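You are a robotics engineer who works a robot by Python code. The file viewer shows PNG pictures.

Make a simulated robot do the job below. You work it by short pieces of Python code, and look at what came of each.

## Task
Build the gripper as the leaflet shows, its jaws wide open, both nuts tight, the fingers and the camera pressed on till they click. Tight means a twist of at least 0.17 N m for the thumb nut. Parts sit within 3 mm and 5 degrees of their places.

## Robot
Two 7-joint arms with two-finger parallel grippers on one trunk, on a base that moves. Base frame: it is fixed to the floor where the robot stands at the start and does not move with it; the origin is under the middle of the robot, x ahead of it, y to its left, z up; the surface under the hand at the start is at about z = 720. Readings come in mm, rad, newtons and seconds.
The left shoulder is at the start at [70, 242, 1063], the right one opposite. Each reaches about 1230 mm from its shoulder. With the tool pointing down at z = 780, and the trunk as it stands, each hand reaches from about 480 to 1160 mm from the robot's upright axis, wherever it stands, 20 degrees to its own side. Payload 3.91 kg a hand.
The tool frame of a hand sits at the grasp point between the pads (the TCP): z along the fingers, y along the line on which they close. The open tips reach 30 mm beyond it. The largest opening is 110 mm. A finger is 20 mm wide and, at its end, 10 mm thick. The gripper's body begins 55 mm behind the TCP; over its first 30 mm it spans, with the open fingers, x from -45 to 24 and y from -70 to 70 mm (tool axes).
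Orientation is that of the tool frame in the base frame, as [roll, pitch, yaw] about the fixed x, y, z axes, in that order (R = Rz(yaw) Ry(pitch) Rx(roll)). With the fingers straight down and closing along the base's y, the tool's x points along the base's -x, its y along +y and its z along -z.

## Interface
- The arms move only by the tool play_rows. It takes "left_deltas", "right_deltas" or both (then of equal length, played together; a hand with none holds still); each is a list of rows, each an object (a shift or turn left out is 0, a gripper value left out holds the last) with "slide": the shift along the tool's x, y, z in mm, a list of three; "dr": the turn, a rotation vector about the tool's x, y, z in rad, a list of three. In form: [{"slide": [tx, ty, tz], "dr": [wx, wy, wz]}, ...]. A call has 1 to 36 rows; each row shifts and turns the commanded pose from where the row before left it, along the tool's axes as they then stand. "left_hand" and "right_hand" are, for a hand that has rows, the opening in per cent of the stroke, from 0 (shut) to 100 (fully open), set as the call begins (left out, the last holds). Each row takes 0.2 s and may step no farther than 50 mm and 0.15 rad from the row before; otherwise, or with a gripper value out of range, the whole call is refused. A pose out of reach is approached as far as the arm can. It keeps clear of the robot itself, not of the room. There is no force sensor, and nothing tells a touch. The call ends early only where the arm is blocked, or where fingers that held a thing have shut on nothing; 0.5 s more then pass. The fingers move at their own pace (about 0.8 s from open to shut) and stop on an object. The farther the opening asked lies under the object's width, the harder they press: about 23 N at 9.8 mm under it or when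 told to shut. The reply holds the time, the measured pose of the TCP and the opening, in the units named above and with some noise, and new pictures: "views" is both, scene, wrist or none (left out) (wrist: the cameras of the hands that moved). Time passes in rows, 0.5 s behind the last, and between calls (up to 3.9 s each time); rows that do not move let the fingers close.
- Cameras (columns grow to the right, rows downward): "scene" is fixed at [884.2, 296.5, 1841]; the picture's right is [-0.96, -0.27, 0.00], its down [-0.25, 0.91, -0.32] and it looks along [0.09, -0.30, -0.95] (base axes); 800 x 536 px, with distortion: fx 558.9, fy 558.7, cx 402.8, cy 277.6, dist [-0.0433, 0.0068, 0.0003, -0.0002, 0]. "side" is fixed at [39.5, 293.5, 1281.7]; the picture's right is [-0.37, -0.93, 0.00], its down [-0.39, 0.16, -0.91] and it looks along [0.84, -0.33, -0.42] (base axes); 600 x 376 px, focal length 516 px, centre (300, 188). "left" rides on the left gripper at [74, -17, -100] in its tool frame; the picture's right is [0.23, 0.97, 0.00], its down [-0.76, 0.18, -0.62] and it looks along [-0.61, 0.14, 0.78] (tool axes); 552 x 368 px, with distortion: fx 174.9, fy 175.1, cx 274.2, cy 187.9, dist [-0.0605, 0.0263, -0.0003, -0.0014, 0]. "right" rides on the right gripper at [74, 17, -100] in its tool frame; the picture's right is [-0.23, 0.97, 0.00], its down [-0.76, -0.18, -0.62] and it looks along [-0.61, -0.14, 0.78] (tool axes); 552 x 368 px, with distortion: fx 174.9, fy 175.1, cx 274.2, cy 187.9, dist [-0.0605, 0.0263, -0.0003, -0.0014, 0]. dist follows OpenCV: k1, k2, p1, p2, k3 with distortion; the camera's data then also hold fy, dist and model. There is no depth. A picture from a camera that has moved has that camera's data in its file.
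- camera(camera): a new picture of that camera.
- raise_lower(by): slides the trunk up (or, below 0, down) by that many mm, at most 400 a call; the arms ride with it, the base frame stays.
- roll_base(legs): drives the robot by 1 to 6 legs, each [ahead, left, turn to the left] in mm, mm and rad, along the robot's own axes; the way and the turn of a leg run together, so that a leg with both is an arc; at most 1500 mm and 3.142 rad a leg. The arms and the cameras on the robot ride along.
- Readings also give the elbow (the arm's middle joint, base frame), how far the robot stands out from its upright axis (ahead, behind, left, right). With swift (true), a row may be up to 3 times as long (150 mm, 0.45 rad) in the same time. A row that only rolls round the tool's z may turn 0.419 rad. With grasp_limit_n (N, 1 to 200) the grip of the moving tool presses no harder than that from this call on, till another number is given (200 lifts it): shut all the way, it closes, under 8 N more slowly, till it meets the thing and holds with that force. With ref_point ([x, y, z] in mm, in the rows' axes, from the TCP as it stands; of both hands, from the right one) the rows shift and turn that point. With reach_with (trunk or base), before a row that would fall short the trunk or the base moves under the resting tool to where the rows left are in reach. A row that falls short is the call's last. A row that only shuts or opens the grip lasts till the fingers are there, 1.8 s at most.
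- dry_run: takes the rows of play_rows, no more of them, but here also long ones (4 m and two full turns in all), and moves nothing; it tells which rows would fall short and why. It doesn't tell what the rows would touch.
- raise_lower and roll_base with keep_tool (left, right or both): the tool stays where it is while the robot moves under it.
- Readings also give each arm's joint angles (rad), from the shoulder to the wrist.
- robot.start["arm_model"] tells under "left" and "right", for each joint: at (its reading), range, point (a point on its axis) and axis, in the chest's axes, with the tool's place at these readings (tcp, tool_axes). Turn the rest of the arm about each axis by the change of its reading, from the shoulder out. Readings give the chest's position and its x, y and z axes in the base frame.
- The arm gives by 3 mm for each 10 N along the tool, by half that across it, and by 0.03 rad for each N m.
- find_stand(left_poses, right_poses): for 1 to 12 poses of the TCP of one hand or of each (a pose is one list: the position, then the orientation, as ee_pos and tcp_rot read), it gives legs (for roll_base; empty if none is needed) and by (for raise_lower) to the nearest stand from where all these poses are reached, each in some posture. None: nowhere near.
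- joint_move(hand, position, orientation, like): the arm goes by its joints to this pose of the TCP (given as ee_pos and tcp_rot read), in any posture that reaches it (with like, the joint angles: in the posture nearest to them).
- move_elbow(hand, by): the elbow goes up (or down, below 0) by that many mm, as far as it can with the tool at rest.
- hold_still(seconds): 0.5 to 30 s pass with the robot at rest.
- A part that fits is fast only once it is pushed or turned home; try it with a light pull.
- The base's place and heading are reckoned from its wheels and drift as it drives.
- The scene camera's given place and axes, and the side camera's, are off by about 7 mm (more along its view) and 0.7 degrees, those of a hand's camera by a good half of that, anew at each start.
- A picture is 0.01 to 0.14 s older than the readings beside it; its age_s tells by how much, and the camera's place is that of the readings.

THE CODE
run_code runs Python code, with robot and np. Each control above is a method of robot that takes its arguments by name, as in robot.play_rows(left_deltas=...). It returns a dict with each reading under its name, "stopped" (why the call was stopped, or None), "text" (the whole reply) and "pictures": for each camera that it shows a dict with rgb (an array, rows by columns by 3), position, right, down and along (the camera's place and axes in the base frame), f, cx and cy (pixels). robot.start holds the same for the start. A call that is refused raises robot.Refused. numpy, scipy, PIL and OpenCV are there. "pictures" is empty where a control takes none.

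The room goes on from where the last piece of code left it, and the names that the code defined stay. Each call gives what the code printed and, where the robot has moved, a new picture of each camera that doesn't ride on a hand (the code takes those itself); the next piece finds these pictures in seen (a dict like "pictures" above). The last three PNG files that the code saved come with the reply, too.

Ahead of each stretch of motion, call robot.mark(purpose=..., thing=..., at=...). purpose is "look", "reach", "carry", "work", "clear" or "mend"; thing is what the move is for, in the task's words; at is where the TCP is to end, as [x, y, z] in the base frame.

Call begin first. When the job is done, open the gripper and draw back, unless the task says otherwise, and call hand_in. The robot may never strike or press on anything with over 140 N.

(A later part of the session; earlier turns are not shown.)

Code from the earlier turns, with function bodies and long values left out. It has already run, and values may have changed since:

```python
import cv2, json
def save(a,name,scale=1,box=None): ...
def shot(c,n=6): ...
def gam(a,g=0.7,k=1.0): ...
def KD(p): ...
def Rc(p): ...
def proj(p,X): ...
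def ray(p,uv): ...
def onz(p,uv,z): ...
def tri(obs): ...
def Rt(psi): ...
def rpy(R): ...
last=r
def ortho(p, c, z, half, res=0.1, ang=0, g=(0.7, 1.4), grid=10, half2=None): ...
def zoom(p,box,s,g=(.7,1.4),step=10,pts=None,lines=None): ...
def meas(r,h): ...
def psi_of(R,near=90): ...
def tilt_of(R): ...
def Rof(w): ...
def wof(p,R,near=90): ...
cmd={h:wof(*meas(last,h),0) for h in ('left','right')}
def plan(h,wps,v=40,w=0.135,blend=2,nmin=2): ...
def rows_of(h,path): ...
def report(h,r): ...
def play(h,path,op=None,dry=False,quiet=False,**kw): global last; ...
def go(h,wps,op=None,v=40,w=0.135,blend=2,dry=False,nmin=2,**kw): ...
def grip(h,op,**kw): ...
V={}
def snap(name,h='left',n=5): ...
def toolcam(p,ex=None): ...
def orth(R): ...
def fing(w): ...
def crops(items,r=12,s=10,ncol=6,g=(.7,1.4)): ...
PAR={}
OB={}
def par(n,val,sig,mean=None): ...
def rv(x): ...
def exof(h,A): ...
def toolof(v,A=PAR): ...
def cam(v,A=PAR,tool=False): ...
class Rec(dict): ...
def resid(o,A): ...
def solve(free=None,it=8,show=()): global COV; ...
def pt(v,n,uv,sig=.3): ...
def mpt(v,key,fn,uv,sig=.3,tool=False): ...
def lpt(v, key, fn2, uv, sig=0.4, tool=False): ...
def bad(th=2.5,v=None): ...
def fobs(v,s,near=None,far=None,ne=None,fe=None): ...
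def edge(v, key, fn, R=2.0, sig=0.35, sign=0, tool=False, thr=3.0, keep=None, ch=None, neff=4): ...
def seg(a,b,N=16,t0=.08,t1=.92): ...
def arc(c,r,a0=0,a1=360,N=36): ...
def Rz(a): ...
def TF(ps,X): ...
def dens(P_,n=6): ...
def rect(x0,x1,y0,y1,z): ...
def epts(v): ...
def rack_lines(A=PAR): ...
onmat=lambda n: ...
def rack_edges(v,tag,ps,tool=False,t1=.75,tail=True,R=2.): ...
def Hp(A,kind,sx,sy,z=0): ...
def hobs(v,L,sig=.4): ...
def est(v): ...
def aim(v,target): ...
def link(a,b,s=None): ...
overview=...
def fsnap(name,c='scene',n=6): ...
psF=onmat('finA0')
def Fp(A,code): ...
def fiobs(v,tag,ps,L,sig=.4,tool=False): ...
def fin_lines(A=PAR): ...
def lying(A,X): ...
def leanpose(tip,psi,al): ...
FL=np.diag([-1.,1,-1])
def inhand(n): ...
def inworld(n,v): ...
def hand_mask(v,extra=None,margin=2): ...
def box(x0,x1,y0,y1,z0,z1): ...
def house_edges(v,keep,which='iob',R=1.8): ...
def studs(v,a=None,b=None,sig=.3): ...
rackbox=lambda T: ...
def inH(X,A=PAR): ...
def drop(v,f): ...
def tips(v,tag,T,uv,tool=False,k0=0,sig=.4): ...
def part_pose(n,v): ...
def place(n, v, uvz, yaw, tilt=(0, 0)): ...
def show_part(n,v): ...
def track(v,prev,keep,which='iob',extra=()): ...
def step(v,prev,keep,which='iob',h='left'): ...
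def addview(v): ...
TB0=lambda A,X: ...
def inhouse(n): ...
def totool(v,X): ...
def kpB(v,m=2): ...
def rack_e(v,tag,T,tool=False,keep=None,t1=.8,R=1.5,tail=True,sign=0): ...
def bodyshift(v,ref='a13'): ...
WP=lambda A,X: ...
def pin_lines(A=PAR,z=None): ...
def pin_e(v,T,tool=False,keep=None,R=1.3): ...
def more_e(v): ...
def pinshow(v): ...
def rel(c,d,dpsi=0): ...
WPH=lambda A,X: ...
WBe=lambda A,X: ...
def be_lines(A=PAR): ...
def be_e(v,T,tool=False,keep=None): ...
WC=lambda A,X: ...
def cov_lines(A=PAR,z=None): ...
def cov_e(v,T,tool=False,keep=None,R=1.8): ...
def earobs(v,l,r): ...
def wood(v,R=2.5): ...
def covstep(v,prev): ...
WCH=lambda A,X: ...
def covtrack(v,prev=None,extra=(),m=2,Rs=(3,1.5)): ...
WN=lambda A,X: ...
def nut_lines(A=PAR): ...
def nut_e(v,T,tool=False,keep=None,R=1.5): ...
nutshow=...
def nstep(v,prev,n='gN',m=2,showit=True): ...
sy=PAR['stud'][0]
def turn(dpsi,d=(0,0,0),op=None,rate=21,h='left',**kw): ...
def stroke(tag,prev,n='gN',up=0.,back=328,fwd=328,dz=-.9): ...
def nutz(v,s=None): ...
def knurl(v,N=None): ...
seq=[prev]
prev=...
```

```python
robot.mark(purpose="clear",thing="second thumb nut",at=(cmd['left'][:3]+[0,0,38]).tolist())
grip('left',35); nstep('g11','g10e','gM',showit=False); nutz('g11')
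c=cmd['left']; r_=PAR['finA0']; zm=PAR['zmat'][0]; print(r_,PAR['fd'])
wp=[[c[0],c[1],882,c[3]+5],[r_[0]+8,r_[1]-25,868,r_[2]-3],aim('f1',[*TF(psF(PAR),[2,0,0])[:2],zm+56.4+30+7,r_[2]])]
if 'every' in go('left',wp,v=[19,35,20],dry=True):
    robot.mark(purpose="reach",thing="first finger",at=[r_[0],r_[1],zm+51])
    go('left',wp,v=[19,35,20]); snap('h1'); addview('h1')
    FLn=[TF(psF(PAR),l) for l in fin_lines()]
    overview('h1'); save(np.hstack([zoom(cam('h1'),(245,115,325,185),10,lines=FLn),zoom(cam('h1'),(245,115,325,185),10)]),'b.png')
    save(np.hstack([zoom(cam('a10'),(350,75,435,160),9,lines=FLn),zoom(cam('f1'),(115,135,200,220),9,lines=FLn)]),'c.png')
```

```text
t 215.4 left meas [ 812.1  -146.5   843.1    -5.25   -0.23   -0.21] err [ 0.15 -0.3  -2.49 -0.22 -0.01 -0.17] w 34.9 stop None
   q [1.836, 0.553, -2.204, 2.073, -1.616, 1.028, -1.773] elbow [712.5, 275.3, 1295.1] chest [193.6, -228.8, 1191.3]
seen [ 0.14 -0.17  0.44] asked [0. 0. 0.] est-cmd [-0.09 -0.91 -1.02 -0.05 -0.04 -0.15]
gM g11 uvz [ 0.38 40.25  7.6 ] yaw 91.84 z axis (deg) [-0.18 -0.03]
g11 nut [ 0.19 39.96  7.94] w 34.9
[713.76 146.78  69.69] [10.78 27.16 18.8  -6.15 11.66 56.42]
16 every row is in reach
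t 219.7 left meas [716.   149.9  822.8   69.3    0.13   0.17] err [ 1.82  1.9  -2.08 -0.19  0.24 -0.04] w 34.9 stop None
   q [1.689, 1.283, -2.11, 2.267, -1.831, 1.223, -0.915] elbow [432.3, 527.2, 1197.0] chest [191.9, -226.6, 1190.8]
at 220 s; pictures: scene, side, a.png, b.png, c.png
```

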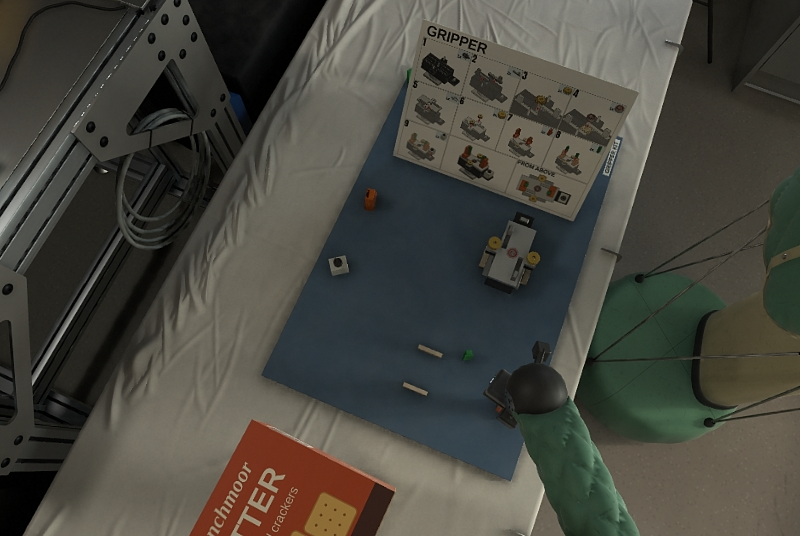

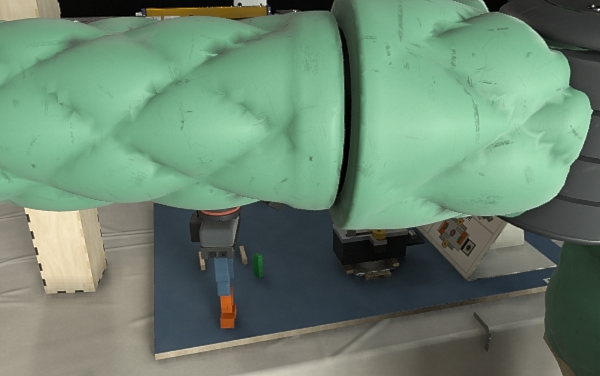

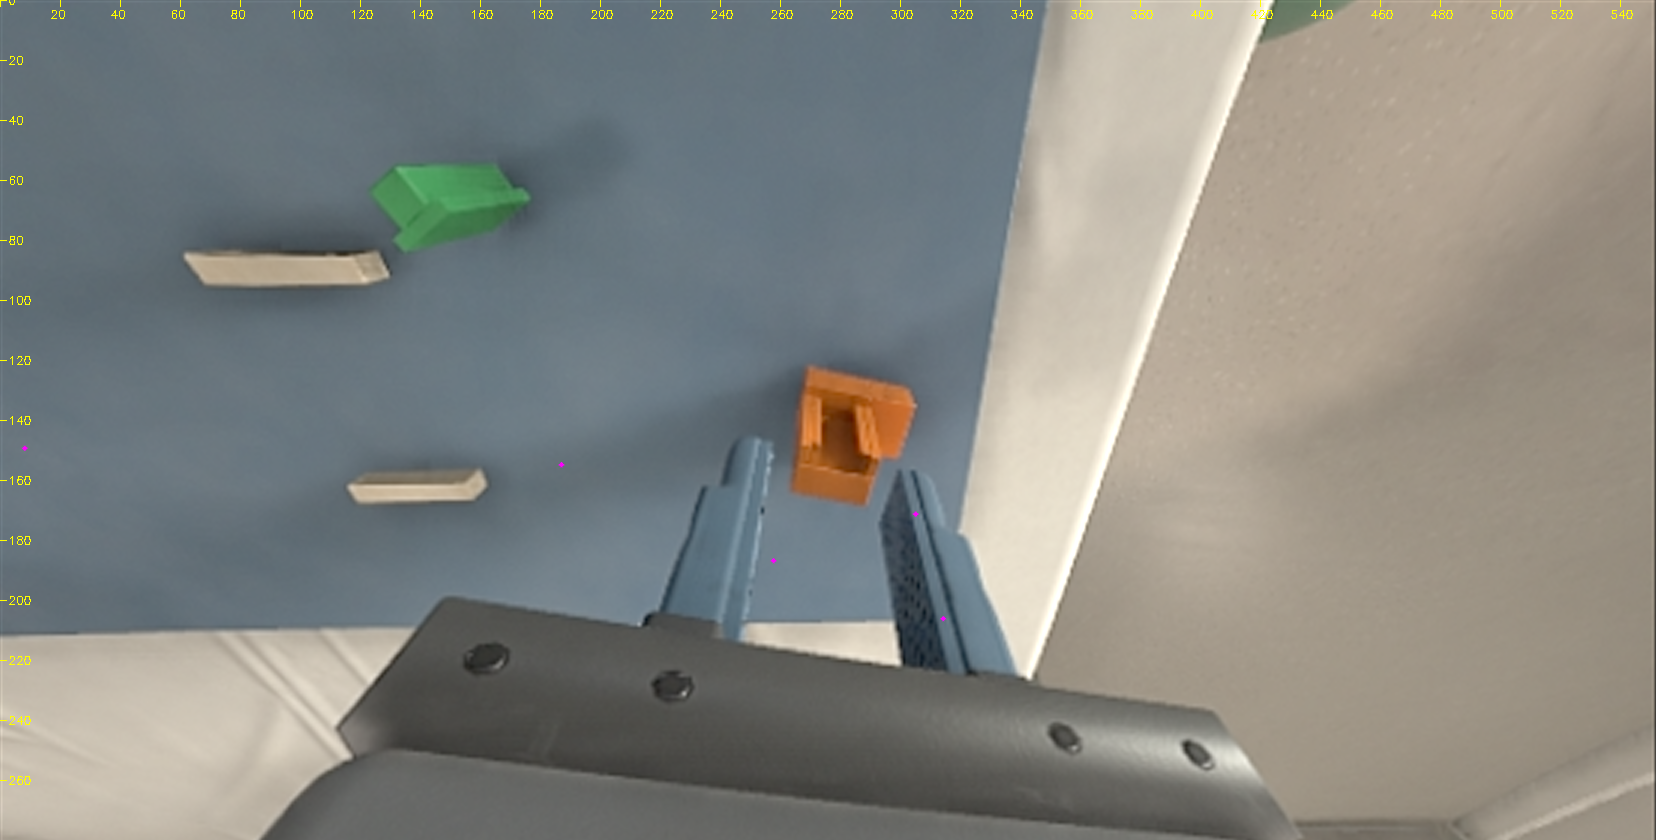

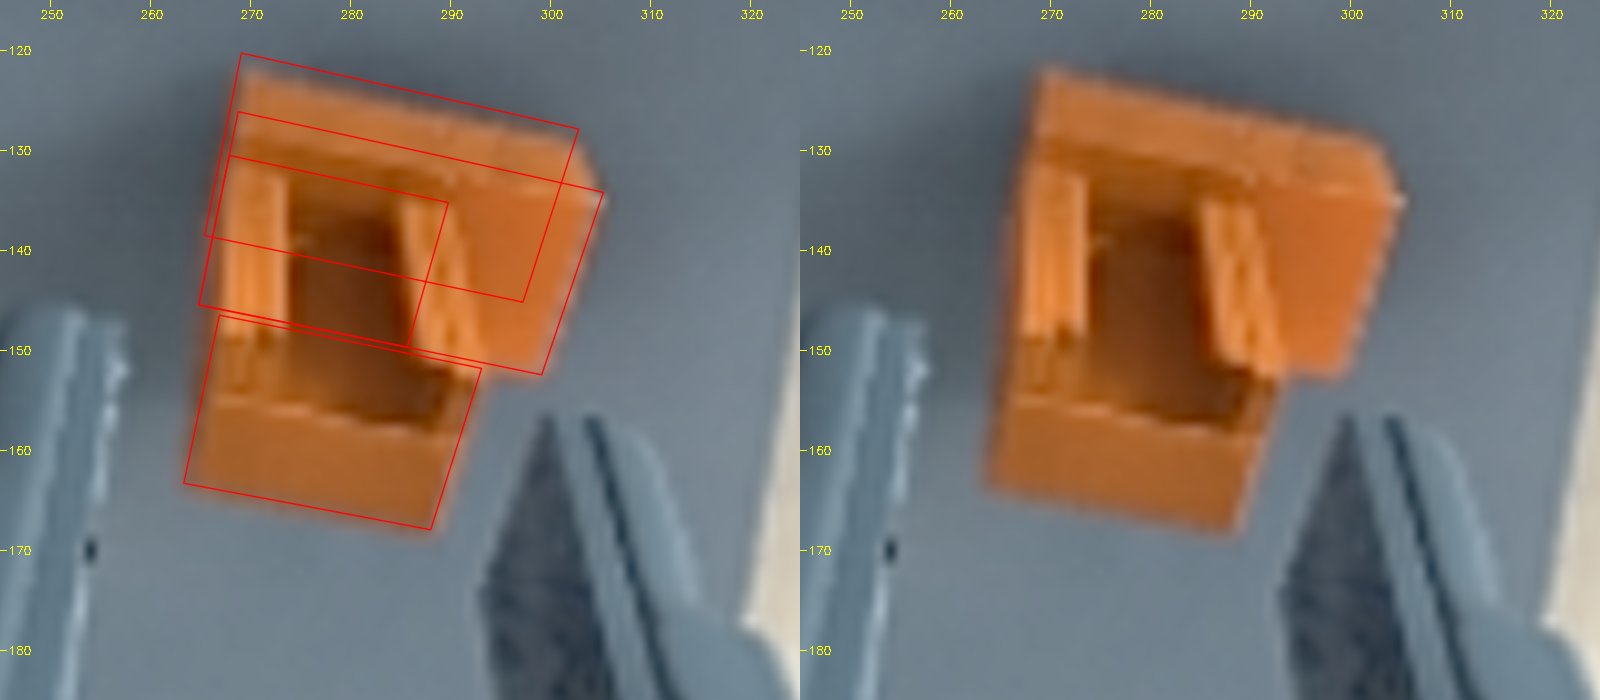

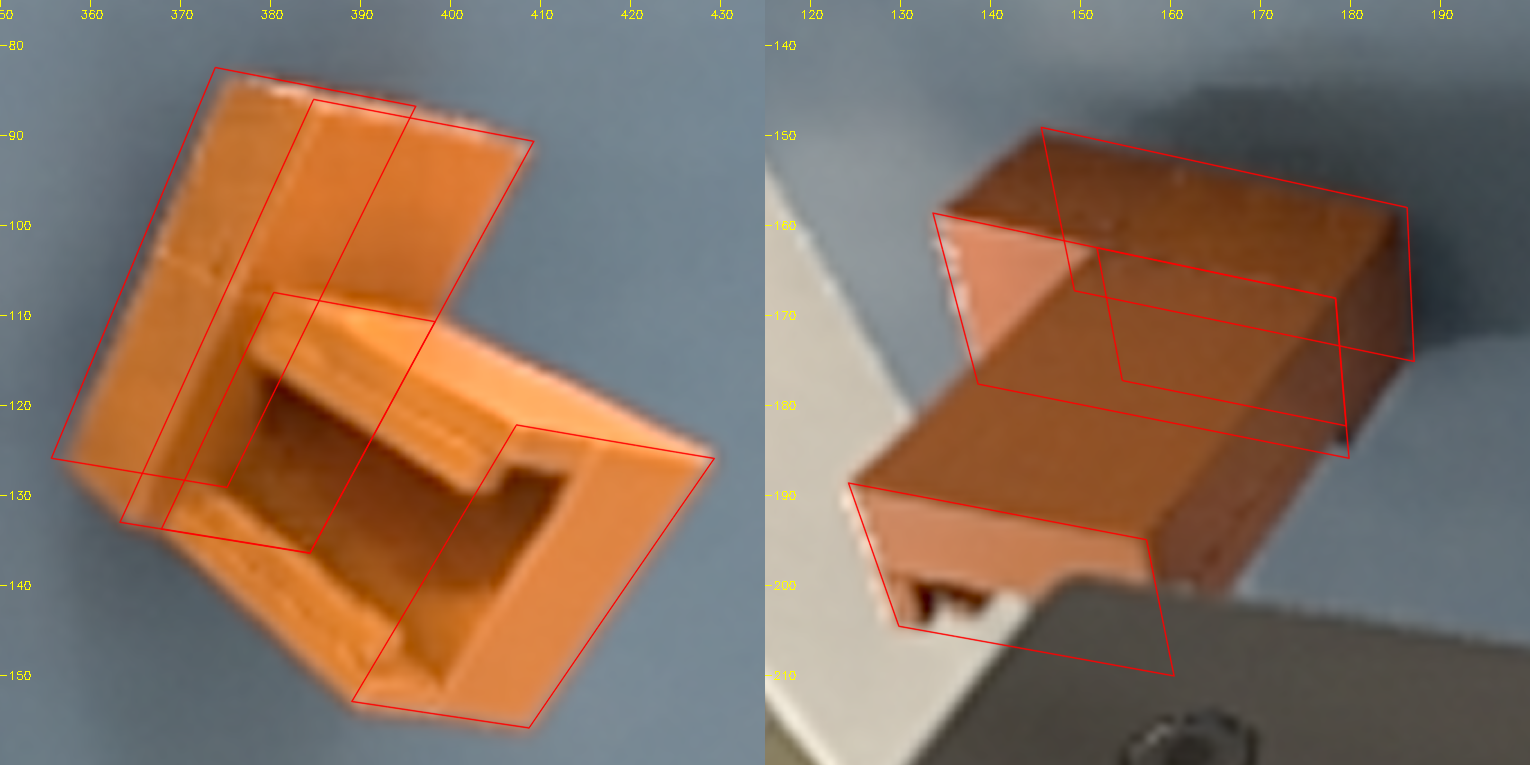

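```python
BE=[(a,b) for a in range(8) for b in range(a+1,8) if bin(a^b).count('1')==1]
def sil(v,tag,boxes,T,tool=False,keep=None,R=1.8,ch=None,thr=3):
    c=cam(v,PAR,tool); hulls=[cv2.convexHull(proj(c,T(PAR,b)).astype(np.float32)) for b in boxes(PAR)]
    ins=lambda Q:np.array([any(cv2.pointPolygonTest(h,(float(q[0]),float(q[1])),False)>=0 for h in hulls) for q in Q])
    drop(v,lambda k:isinstance(k,tuple) and k[:2]==(tag,'sil'))
    for i in range(len(hulls)):
        for a,b in BE:
            fn=lambda A,i=i,a=a,b=b:(lambda B:T(A,seg(B[a],B[b],10,.15,.85)))(boxes(A)[i])
            q=proj(c,fn(PAR)); d=q[-1]-q[0]; Ln=np.linalg.norm(d)
            if Ln<2.5: continue
            n=np.array([-d[1],d[0]])/Ln; i1,i2=ins(q+.3*n),ins(q-.3*n); j1,j2=ins(q+2.5*n),ins(q-2.5*n); ok=(i1&~i2&~j2&j1)|(i2&~i1&~j1&j2)
            if keep is not None: ok&=keep(q)
            if ok.sum()>=2: edge(v,(tag,'sil',i,a,b),fn,R=R,tool=tool,keep=lambda q,ok=ok:ok,neff=min(5,max(1,Ln*ok.mean()/4)),ch=ch,thr=thr,sig=.4)
def fin_boxes(A): bx,y1,hb,cx0,cy,Ht=A['fd']; return [box(-bx,bx,-cy,y1,0,hb),box(cx0,bx,-cy,cy,hb,Ht)]
def boxlines(boxes,T): return [T(PAR,seg(B[a],B[b],4,0,1)) for B in boxes(PAR) for a,b in BE]
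WF=lambda A,X:TF(psF(A),X)
PAR['v_h1'][:2]-=1.2*np.array([np.cos(1.21),np.sin(1.21)])
for v in ('a1','a2','a4','a10','f1'): drop(v,lambda k:isinstance(k,tuple) and k[0]=='fA')
par('gd',[2,8,-10.5,5.5,46],np.array([1,2,2,1,6])); par('padA0',[790,72,100],15); WG=lambda A,X:TF(onmat('padA0')(A),X)
def pad_boxes(A): t,fy,xr,ry,h=A['gd']; return [box(-t,t,-fy,fy,0,h),box(xr,-t,-ry,ry,0,h)]
def Gp(A,code):
    t,fy,xr,ry,h=A['gd']; x,y={'b':(t,fy),'f':(-t,fy),'r':(xr,ry)}[code[0]]; return np.array([x,y*(1 if code[1]=='+' else -1),h if code[2]=='t' else 0])
def gobs(v,tag,T,L,sig=.6,tool=False):
    for code,uv in L.items(): mpt(v,(tag,code),lambda A,code=code:T(A,Gp(A,code)),uv,sig,tool)
gobs('h1','gA',WG,{'r-t':(123.5,64),'r+t':(133,55),'b-t':(135,83.7),'r+0':(166,54.5),'b+0':(177,66.5)},1)
gobs('a5','gA',WG,{'r-t':(299.5,51.7),'r+t':(312.7,59.5),'b+t':(311,76.5),'b-0':(279.7,88.3),'b+0':(295.5,97)},1)
solve(free=['gd','padA0'],it=15,show=['gd','padA0'])
FV=('a1','a2','a4','a10','f1','h1'); GV=('a1','a2','a4','a5','h1','g1','a8')
for R_ in (2.2,1.6):
    for v in FV: sil(v,'fA',fin_boxes,WF,keep=hand_mask(v),R=R_)
    for v in GV: sil(v,'gA',pad_boxes,WG,keep=hand_mask(v),R=R_)
    solve(free=['gd','padA0','fd','finA0']+['v_'+v for v in FV+GV],it=4)
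for n in ('gd','padA0','fd','finA0','v_h1'): print(n,PAR[n],COV[n])
save(np.hstack([zoom(cam('h1'),(255,115,315,175),9,lines=boxlines(fin_boxes,WF),pts=epts('h1')),zoom(cam('h1'),(120,40,180,100),9,lines=boxlines(pad_boxes,WG),pts=epts('h1')),zoom(cam('a5'),(268,45,328,105),9,lines=boxlines(pad_boxes,WG),pts=epts('a5'))]),'a.png')
X=WF(PAR,[0,0,PAR['fd'][5]]); Y=WG(PAR,[0,0,PAR['gd'][4]])
save(np.vstack([np.hstack([ortho(cam(v),X,X[2],15,.06,PAR['finA0'][2],grid=5) for v in ('h1','a10','a2')]),np.hstack([ortho(cam(v),Y,Y[2],15,.06,PAR['padA0'][2],grid=5) for v in ('h1','a5','a2')])]),'b.png')
```

```text
gd [ 1.68  8.5  -9.34  5.32 45.82] +- [0.9  0.42 0.95 0.33 0.72]
padA0 [805.46  70.87 110.49] +- [0.46 0.89 1.47]
gd [ 1.37  8.68 -9.89  5.08 45.72] [0.15 0.08 0.16 0.08 0.17]
padA0 [805.7   71.24 112.46] [0.13 0.17 0.59]
fd [10.31 27.   18.6  -6.08 11.74 55.98] [0.05 0.09 0.28 0.11 0.06 0.18]
finA0 [713.72 147.17  69.46] [0.11 0.08 0.19]
v_h1 [-0.05 -0.98 -0.34 -0.01 -0.01 -0.07] [0.18 0.18 0.28 0.08 0.08 0.06]
at 220 s; pictures: a.png, b.png
```

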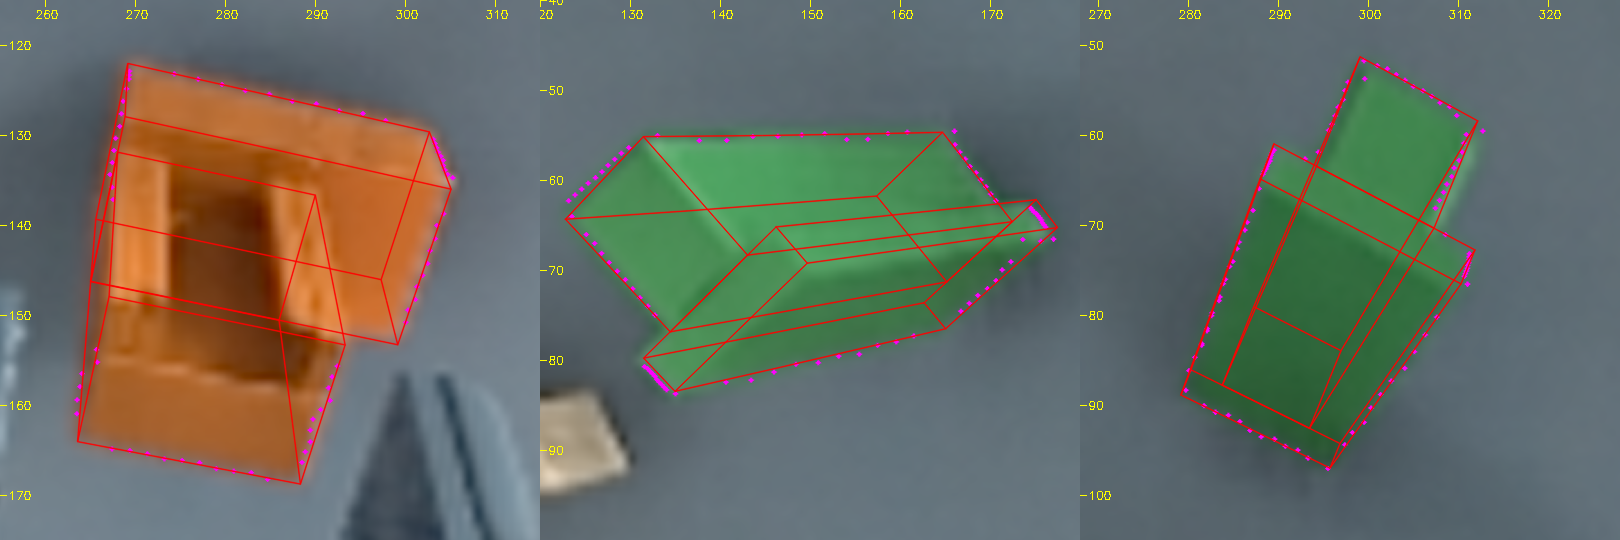

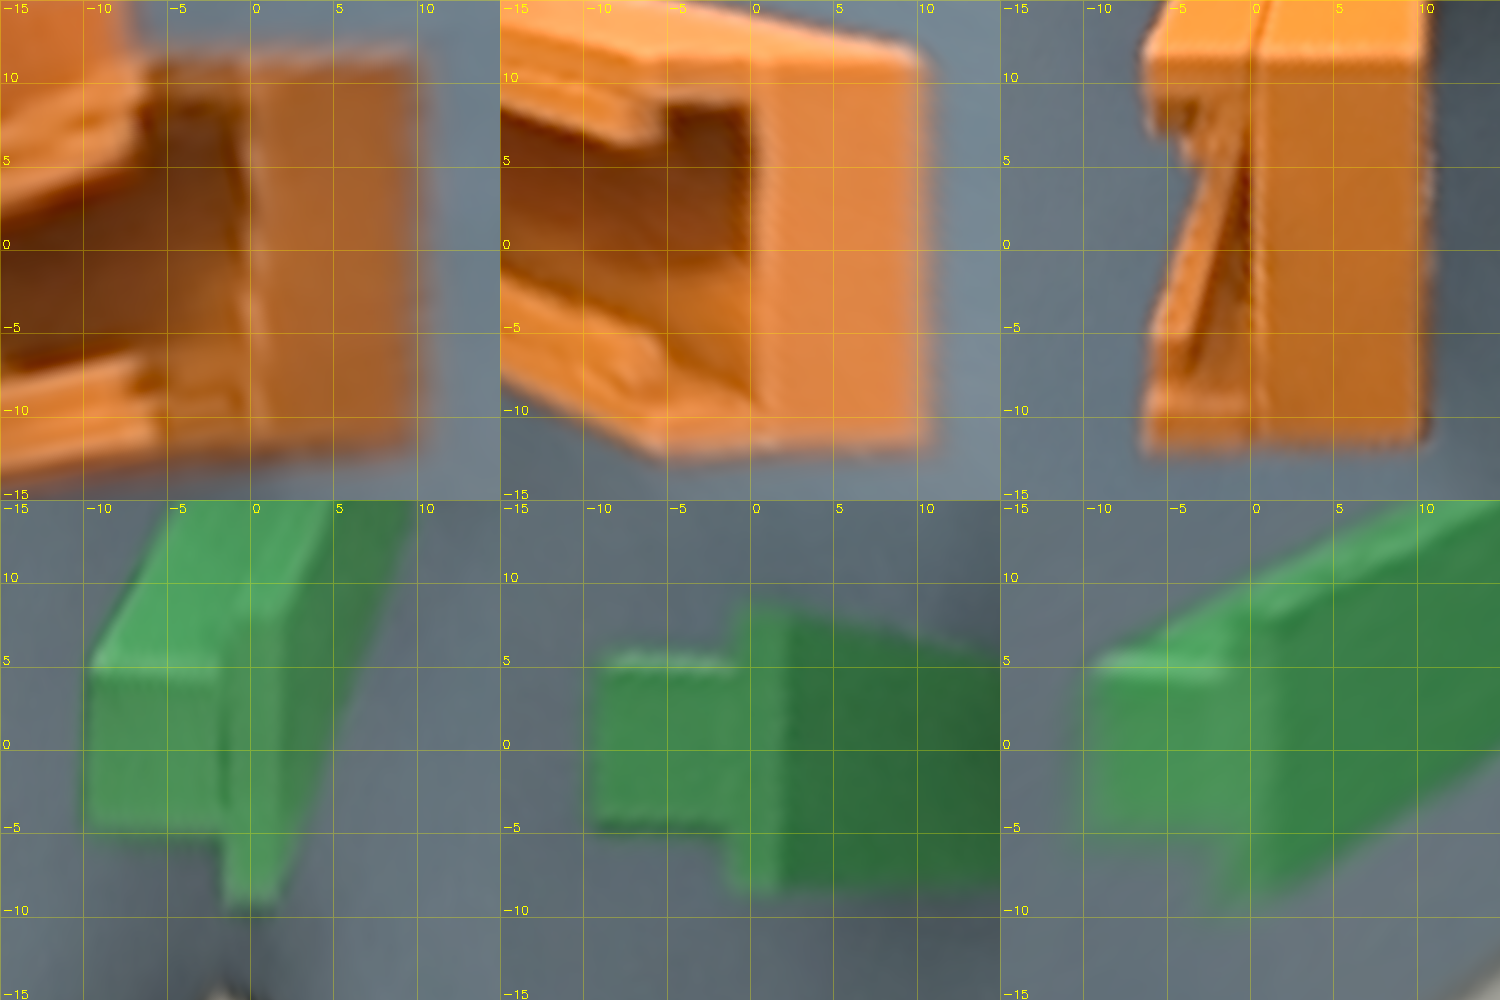

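```python
print(est('h1'),V['h1']['cmd'])
print(list(V.keys()))
```

```text
[716.33 148.32 823.44  69.26  -0.01   0.21] [714.18 148.   824.88  69.5   -0.11   0.21]
['left1', 'right1', 'a1', 'S', 'D', 'left0', 'right0', 'a2', 'a3', 'a4', 'S2', 'D2', 'a5', 'a6', 'a7', 'a8', 'a9', 'a10', 'a11', 'a12', 'a13', 'a14', 'a15', 'a16', 'a17', 'b1', 'b2', 'b3', 'b4', 'b5', 'b6', 'b7', 'c1', 'c2', 'c3', 'c4', 'c5', 'c6', 'c7', 'c8', 'd1', 'd2', 'd3', 'd4', 'd5', 'd6', 'e1', 'e2', 'e3', 'e4', 'e5', 'e6', 'e7', 'e8', 'f1', 'f2', 'f3', 'f4', 'f5', 'f6', 'f7', 'f8', 'f9a', 'f9b', 'f10a', 'f10b', 'f11a', 'f11b', 'f11c', 'f11d', 'f12a', 'f12b', 'f12c', 'f12d', 'f12e', 'f13', 'g1', 'g2', 'g3', 'g4', 'g5', 'g6', 'g7a', 'g7b', 'g8a', 'g8b', 'g9a', 'g9b', 'g10a', 'g10b', 'g10c', 'g10d', 'g10e', 'g11', 'h1']
at 220 s; pictures: none, as the robot has not moved
```

```python
TA0=lambda A,X:TF(onmat('finA0')(A),X)
save(zoom(cam('h1'),(100,0,452,240),4,lines=boxlines(fin_boxes,TA0)),'a.png')
p=fsnap('D3','side'); save(zoom(cam('D3'),(0,0,600,376),2,step=50),'b.png')
p=fsnap('S3','scene'); save(zoom(cam('S3'),(250,0,750,400),3,step=50),'c.png')
```

```text
(p, box, s, g=(0.7, 1.4), step=10, pts=None, lines=None)
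at 220 s; pictures: a.png, b.png, c.png
```

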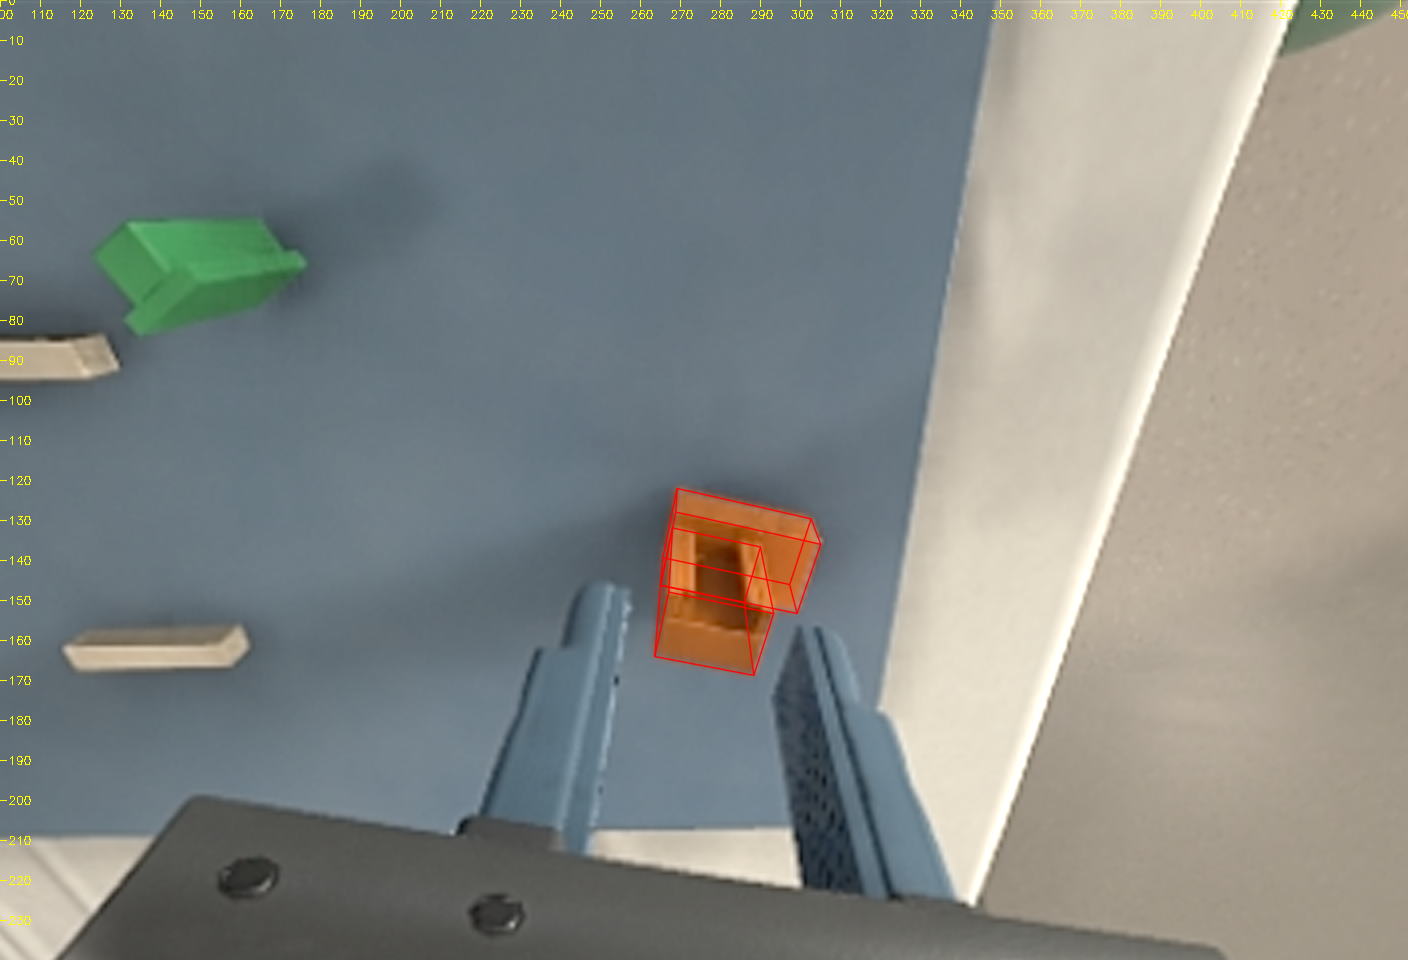

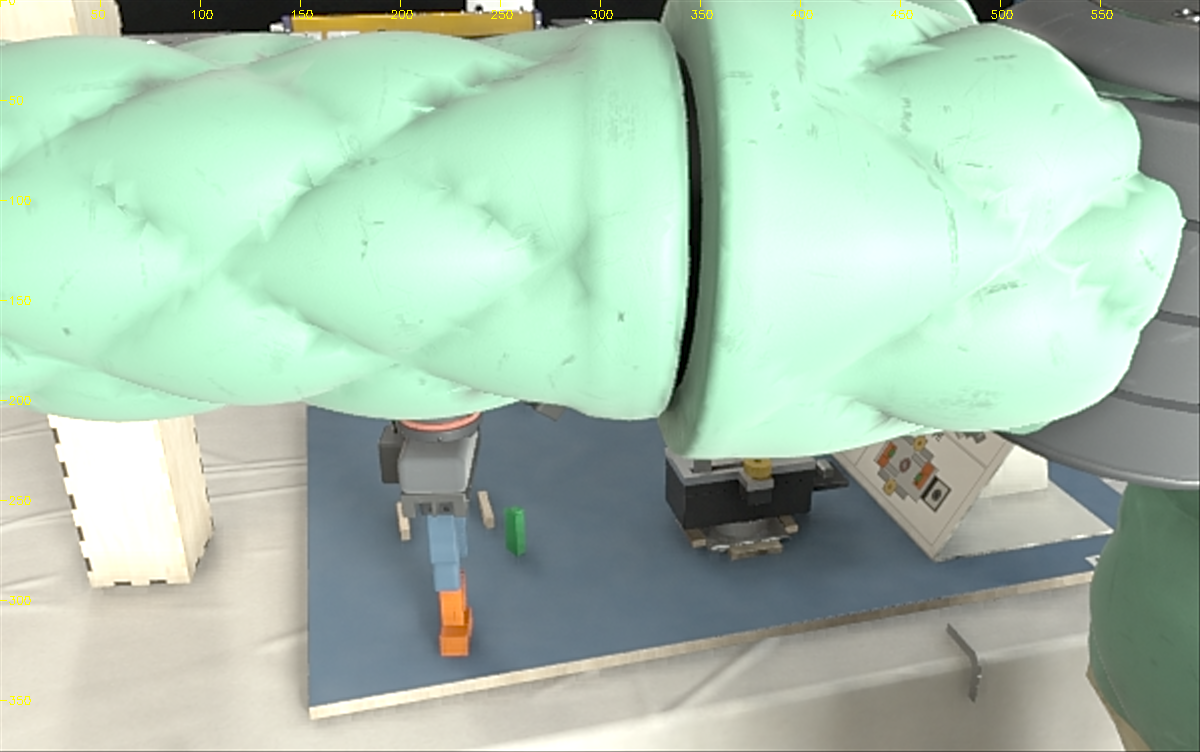

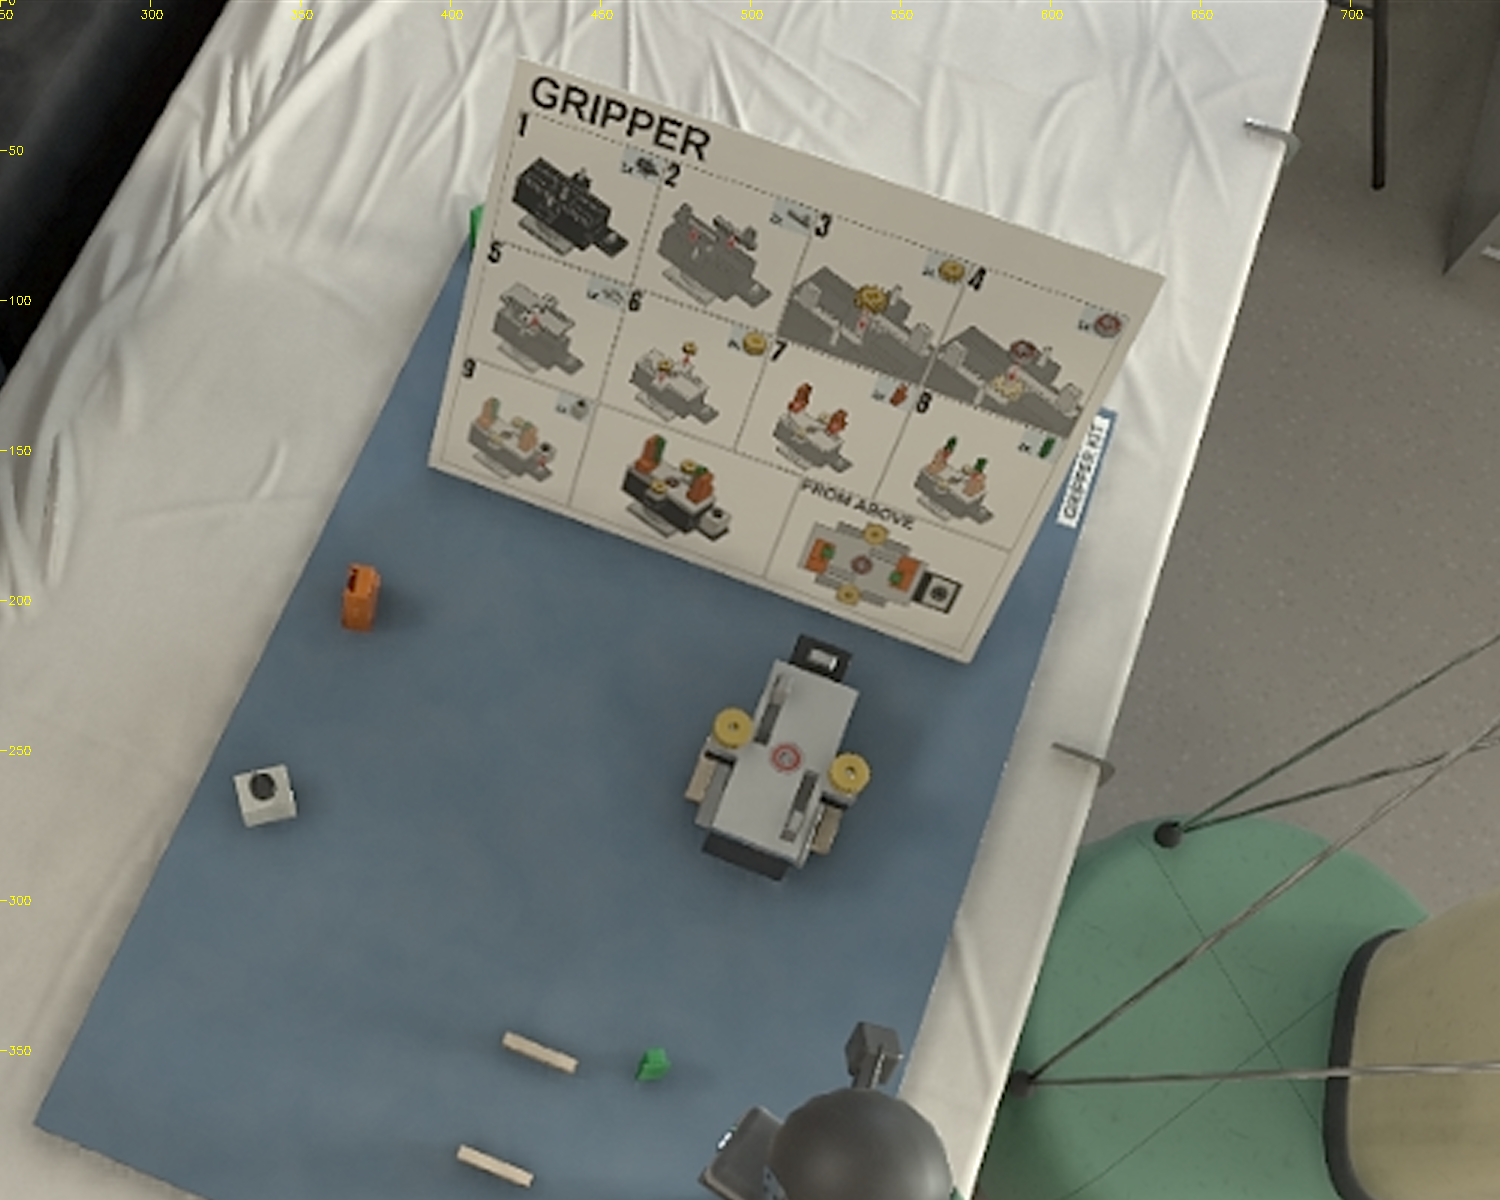

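```python
fA=PAR['finA0']; zm=PAR['zmat'][0]; hb=PAR['fd'][2]
p=TF(onmat('finA0')(PAR),np.array([2.,0,0])); tgt=np.array([p[0],p[1],zm+30+hb+1.2,fA[2],0,0]); c=aim('h1',tgt); print(tgt,c)
robot.mark(purpose='reach',thing='first finger',at=[float(x) for x in tgt[:3]])
go('left',[c],v=14)
snap('h2'); addview('h2'); link('h1','h2')
PAR['v_h2'][:3]=toolof('h1')[0]+V['h2']['cmd'][:3]-V['h1']['cmd'][:3]-V['h2']['t0']
for R_ in (3,1.5):
    sil('h2','finA',fin_boxes,TA0,keep=hand_mask('h2'),R=R_); solve(free=['v_h2'],it=4)
print(est('h2'),COV)
save(zoom(cam('h2'),(200,90,360,240),7,lines=boxlines(fin_boxes,TA0),pts=epts('h2')),'a.png')
save(zoom(cam('h2'),(200,90,360,240),7),'b.png')
```

```text
[714.42 149.04 781.04  69.46   0.     0.  ] [712.27 148.72 782.48  69.7   -0.1    0.  ]
t 221.2 left meas [713.4  149.3  779.6   69.3    0.02   0.21] err [ 1.13  0.58 -2.88 -0.39  0.12  0.21] w 34.8 stop None
   q [1.616, 1.257, -2.124, 2.236, -1.895, 1.164, -0.895] elbow [443.1, 521.5, 1183.8] chest [192.0, -226.6, 1190.8]
[714.27 148.5  780.37  69.34  -0.04   0.19] {'v_h2': array([0.11, 0.2 , 0.28, 0.08, 0.08, 0.08])}
at 221 s; pictures: scene, side, a.png, b.png
```

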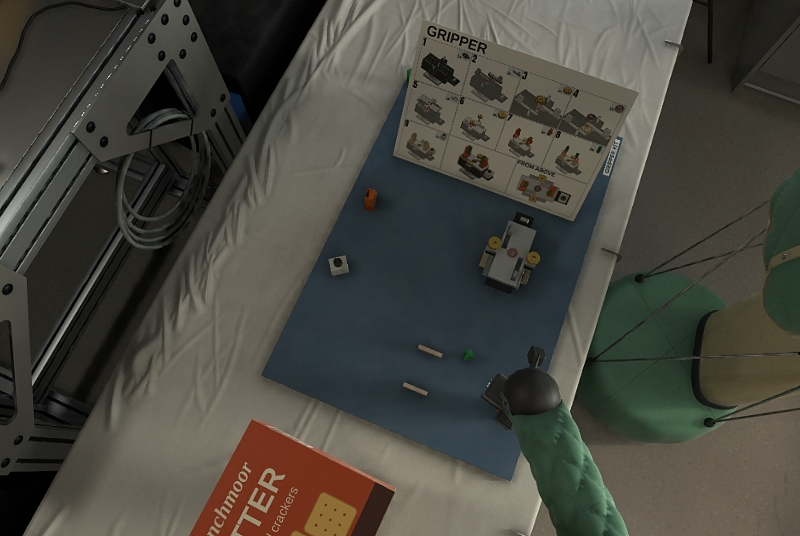

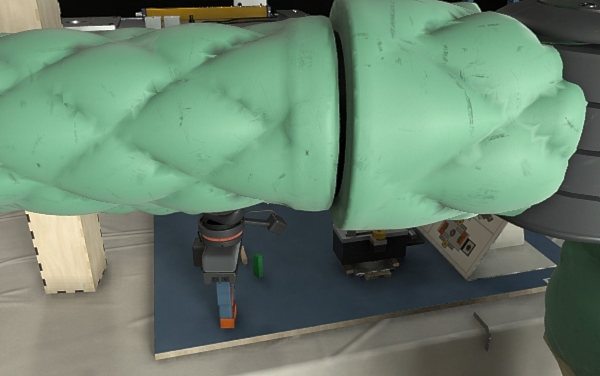

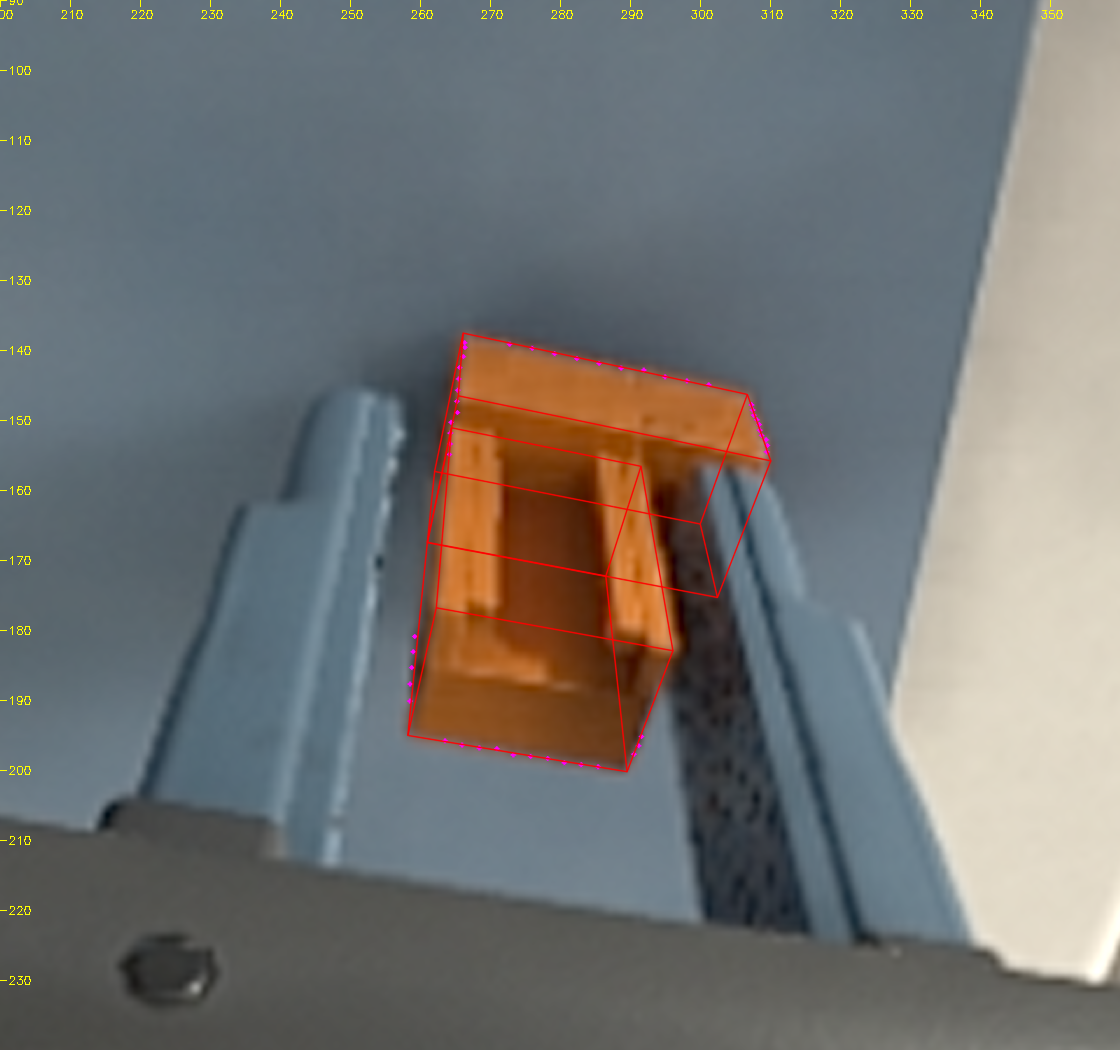

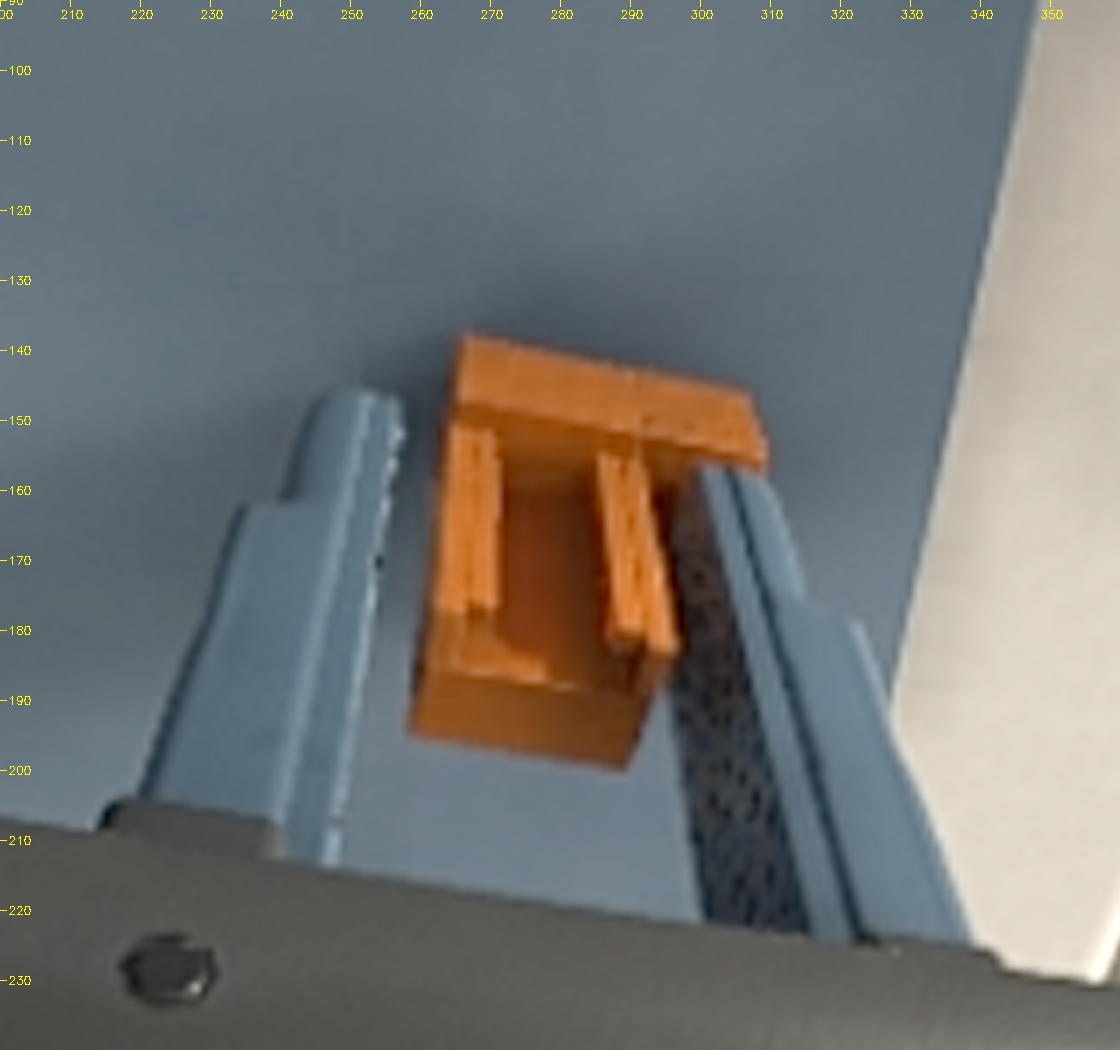

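```python
grip('left',0)
snap('h3'); addview('h3'); link('h2','h3',.2)
PAR['v_h3'][:3]=toolof('h2')[0]-V['h3']['t0']
print(FL)
par('gFA',[-2,0,-(30+hb+.6),0,0,0],[2,.3,2,.5,.5,.5]); TFA=inhand('gFA')
OB[('c','matFA')]={'raw':lambda A:(inworld('gFA','h3')(A,np.array([[10,27,0],[-10,27,0],[0,-11,0.]]))[:,2]-A['zmat'][0])/.1}
for R_ in (3,1.5):
    sil('h3','finA',fin_boxes,TFA,tool=True,keep=hand_mask('h3',margin=1),R=R_); solve(free=['v_h3','gFA'],it=4,show=['gFA'])
save(zoom(cam('h3',tool=True),(200,90,360,240),7,lines=boxlines(fin_boxes,TFA),pts=epts('h3')),'a.png')
print(est('h3'))
```

```text
t 221.7 left meas [713.3  149.4  780.    69.3    0.07  -0.13] err [ 1.03  0.68 -2.48 -0.39  0.18 -0.13] w 23.4 stop None
   q [1.616, 1.258, -2.124, 2.238, -1.904, 1.164, -0.892] elbow [445.9, 524.0, 1182.1] chest [191.8, -226.8, 1190.9]
[[-1.  0.  0.]
 [ 0.  1.  0.]
 [ 0.  0. -1.]]
gFA [ -1.49   0.21 -49.19  -0.     0.08   0.01] +- [0.19 0.16 0.19 0.42 0.18 0.24]
gFA [ -1.49   0.18 -49.2   -0.03   0.09   0.01] +- [0.19 0.16 0.19 0.42 0.18 0.24]
[714.26 148.54 780.43  69.34   0.04  -0.11]
at 222 s; pictures: scene, side, a.png
```

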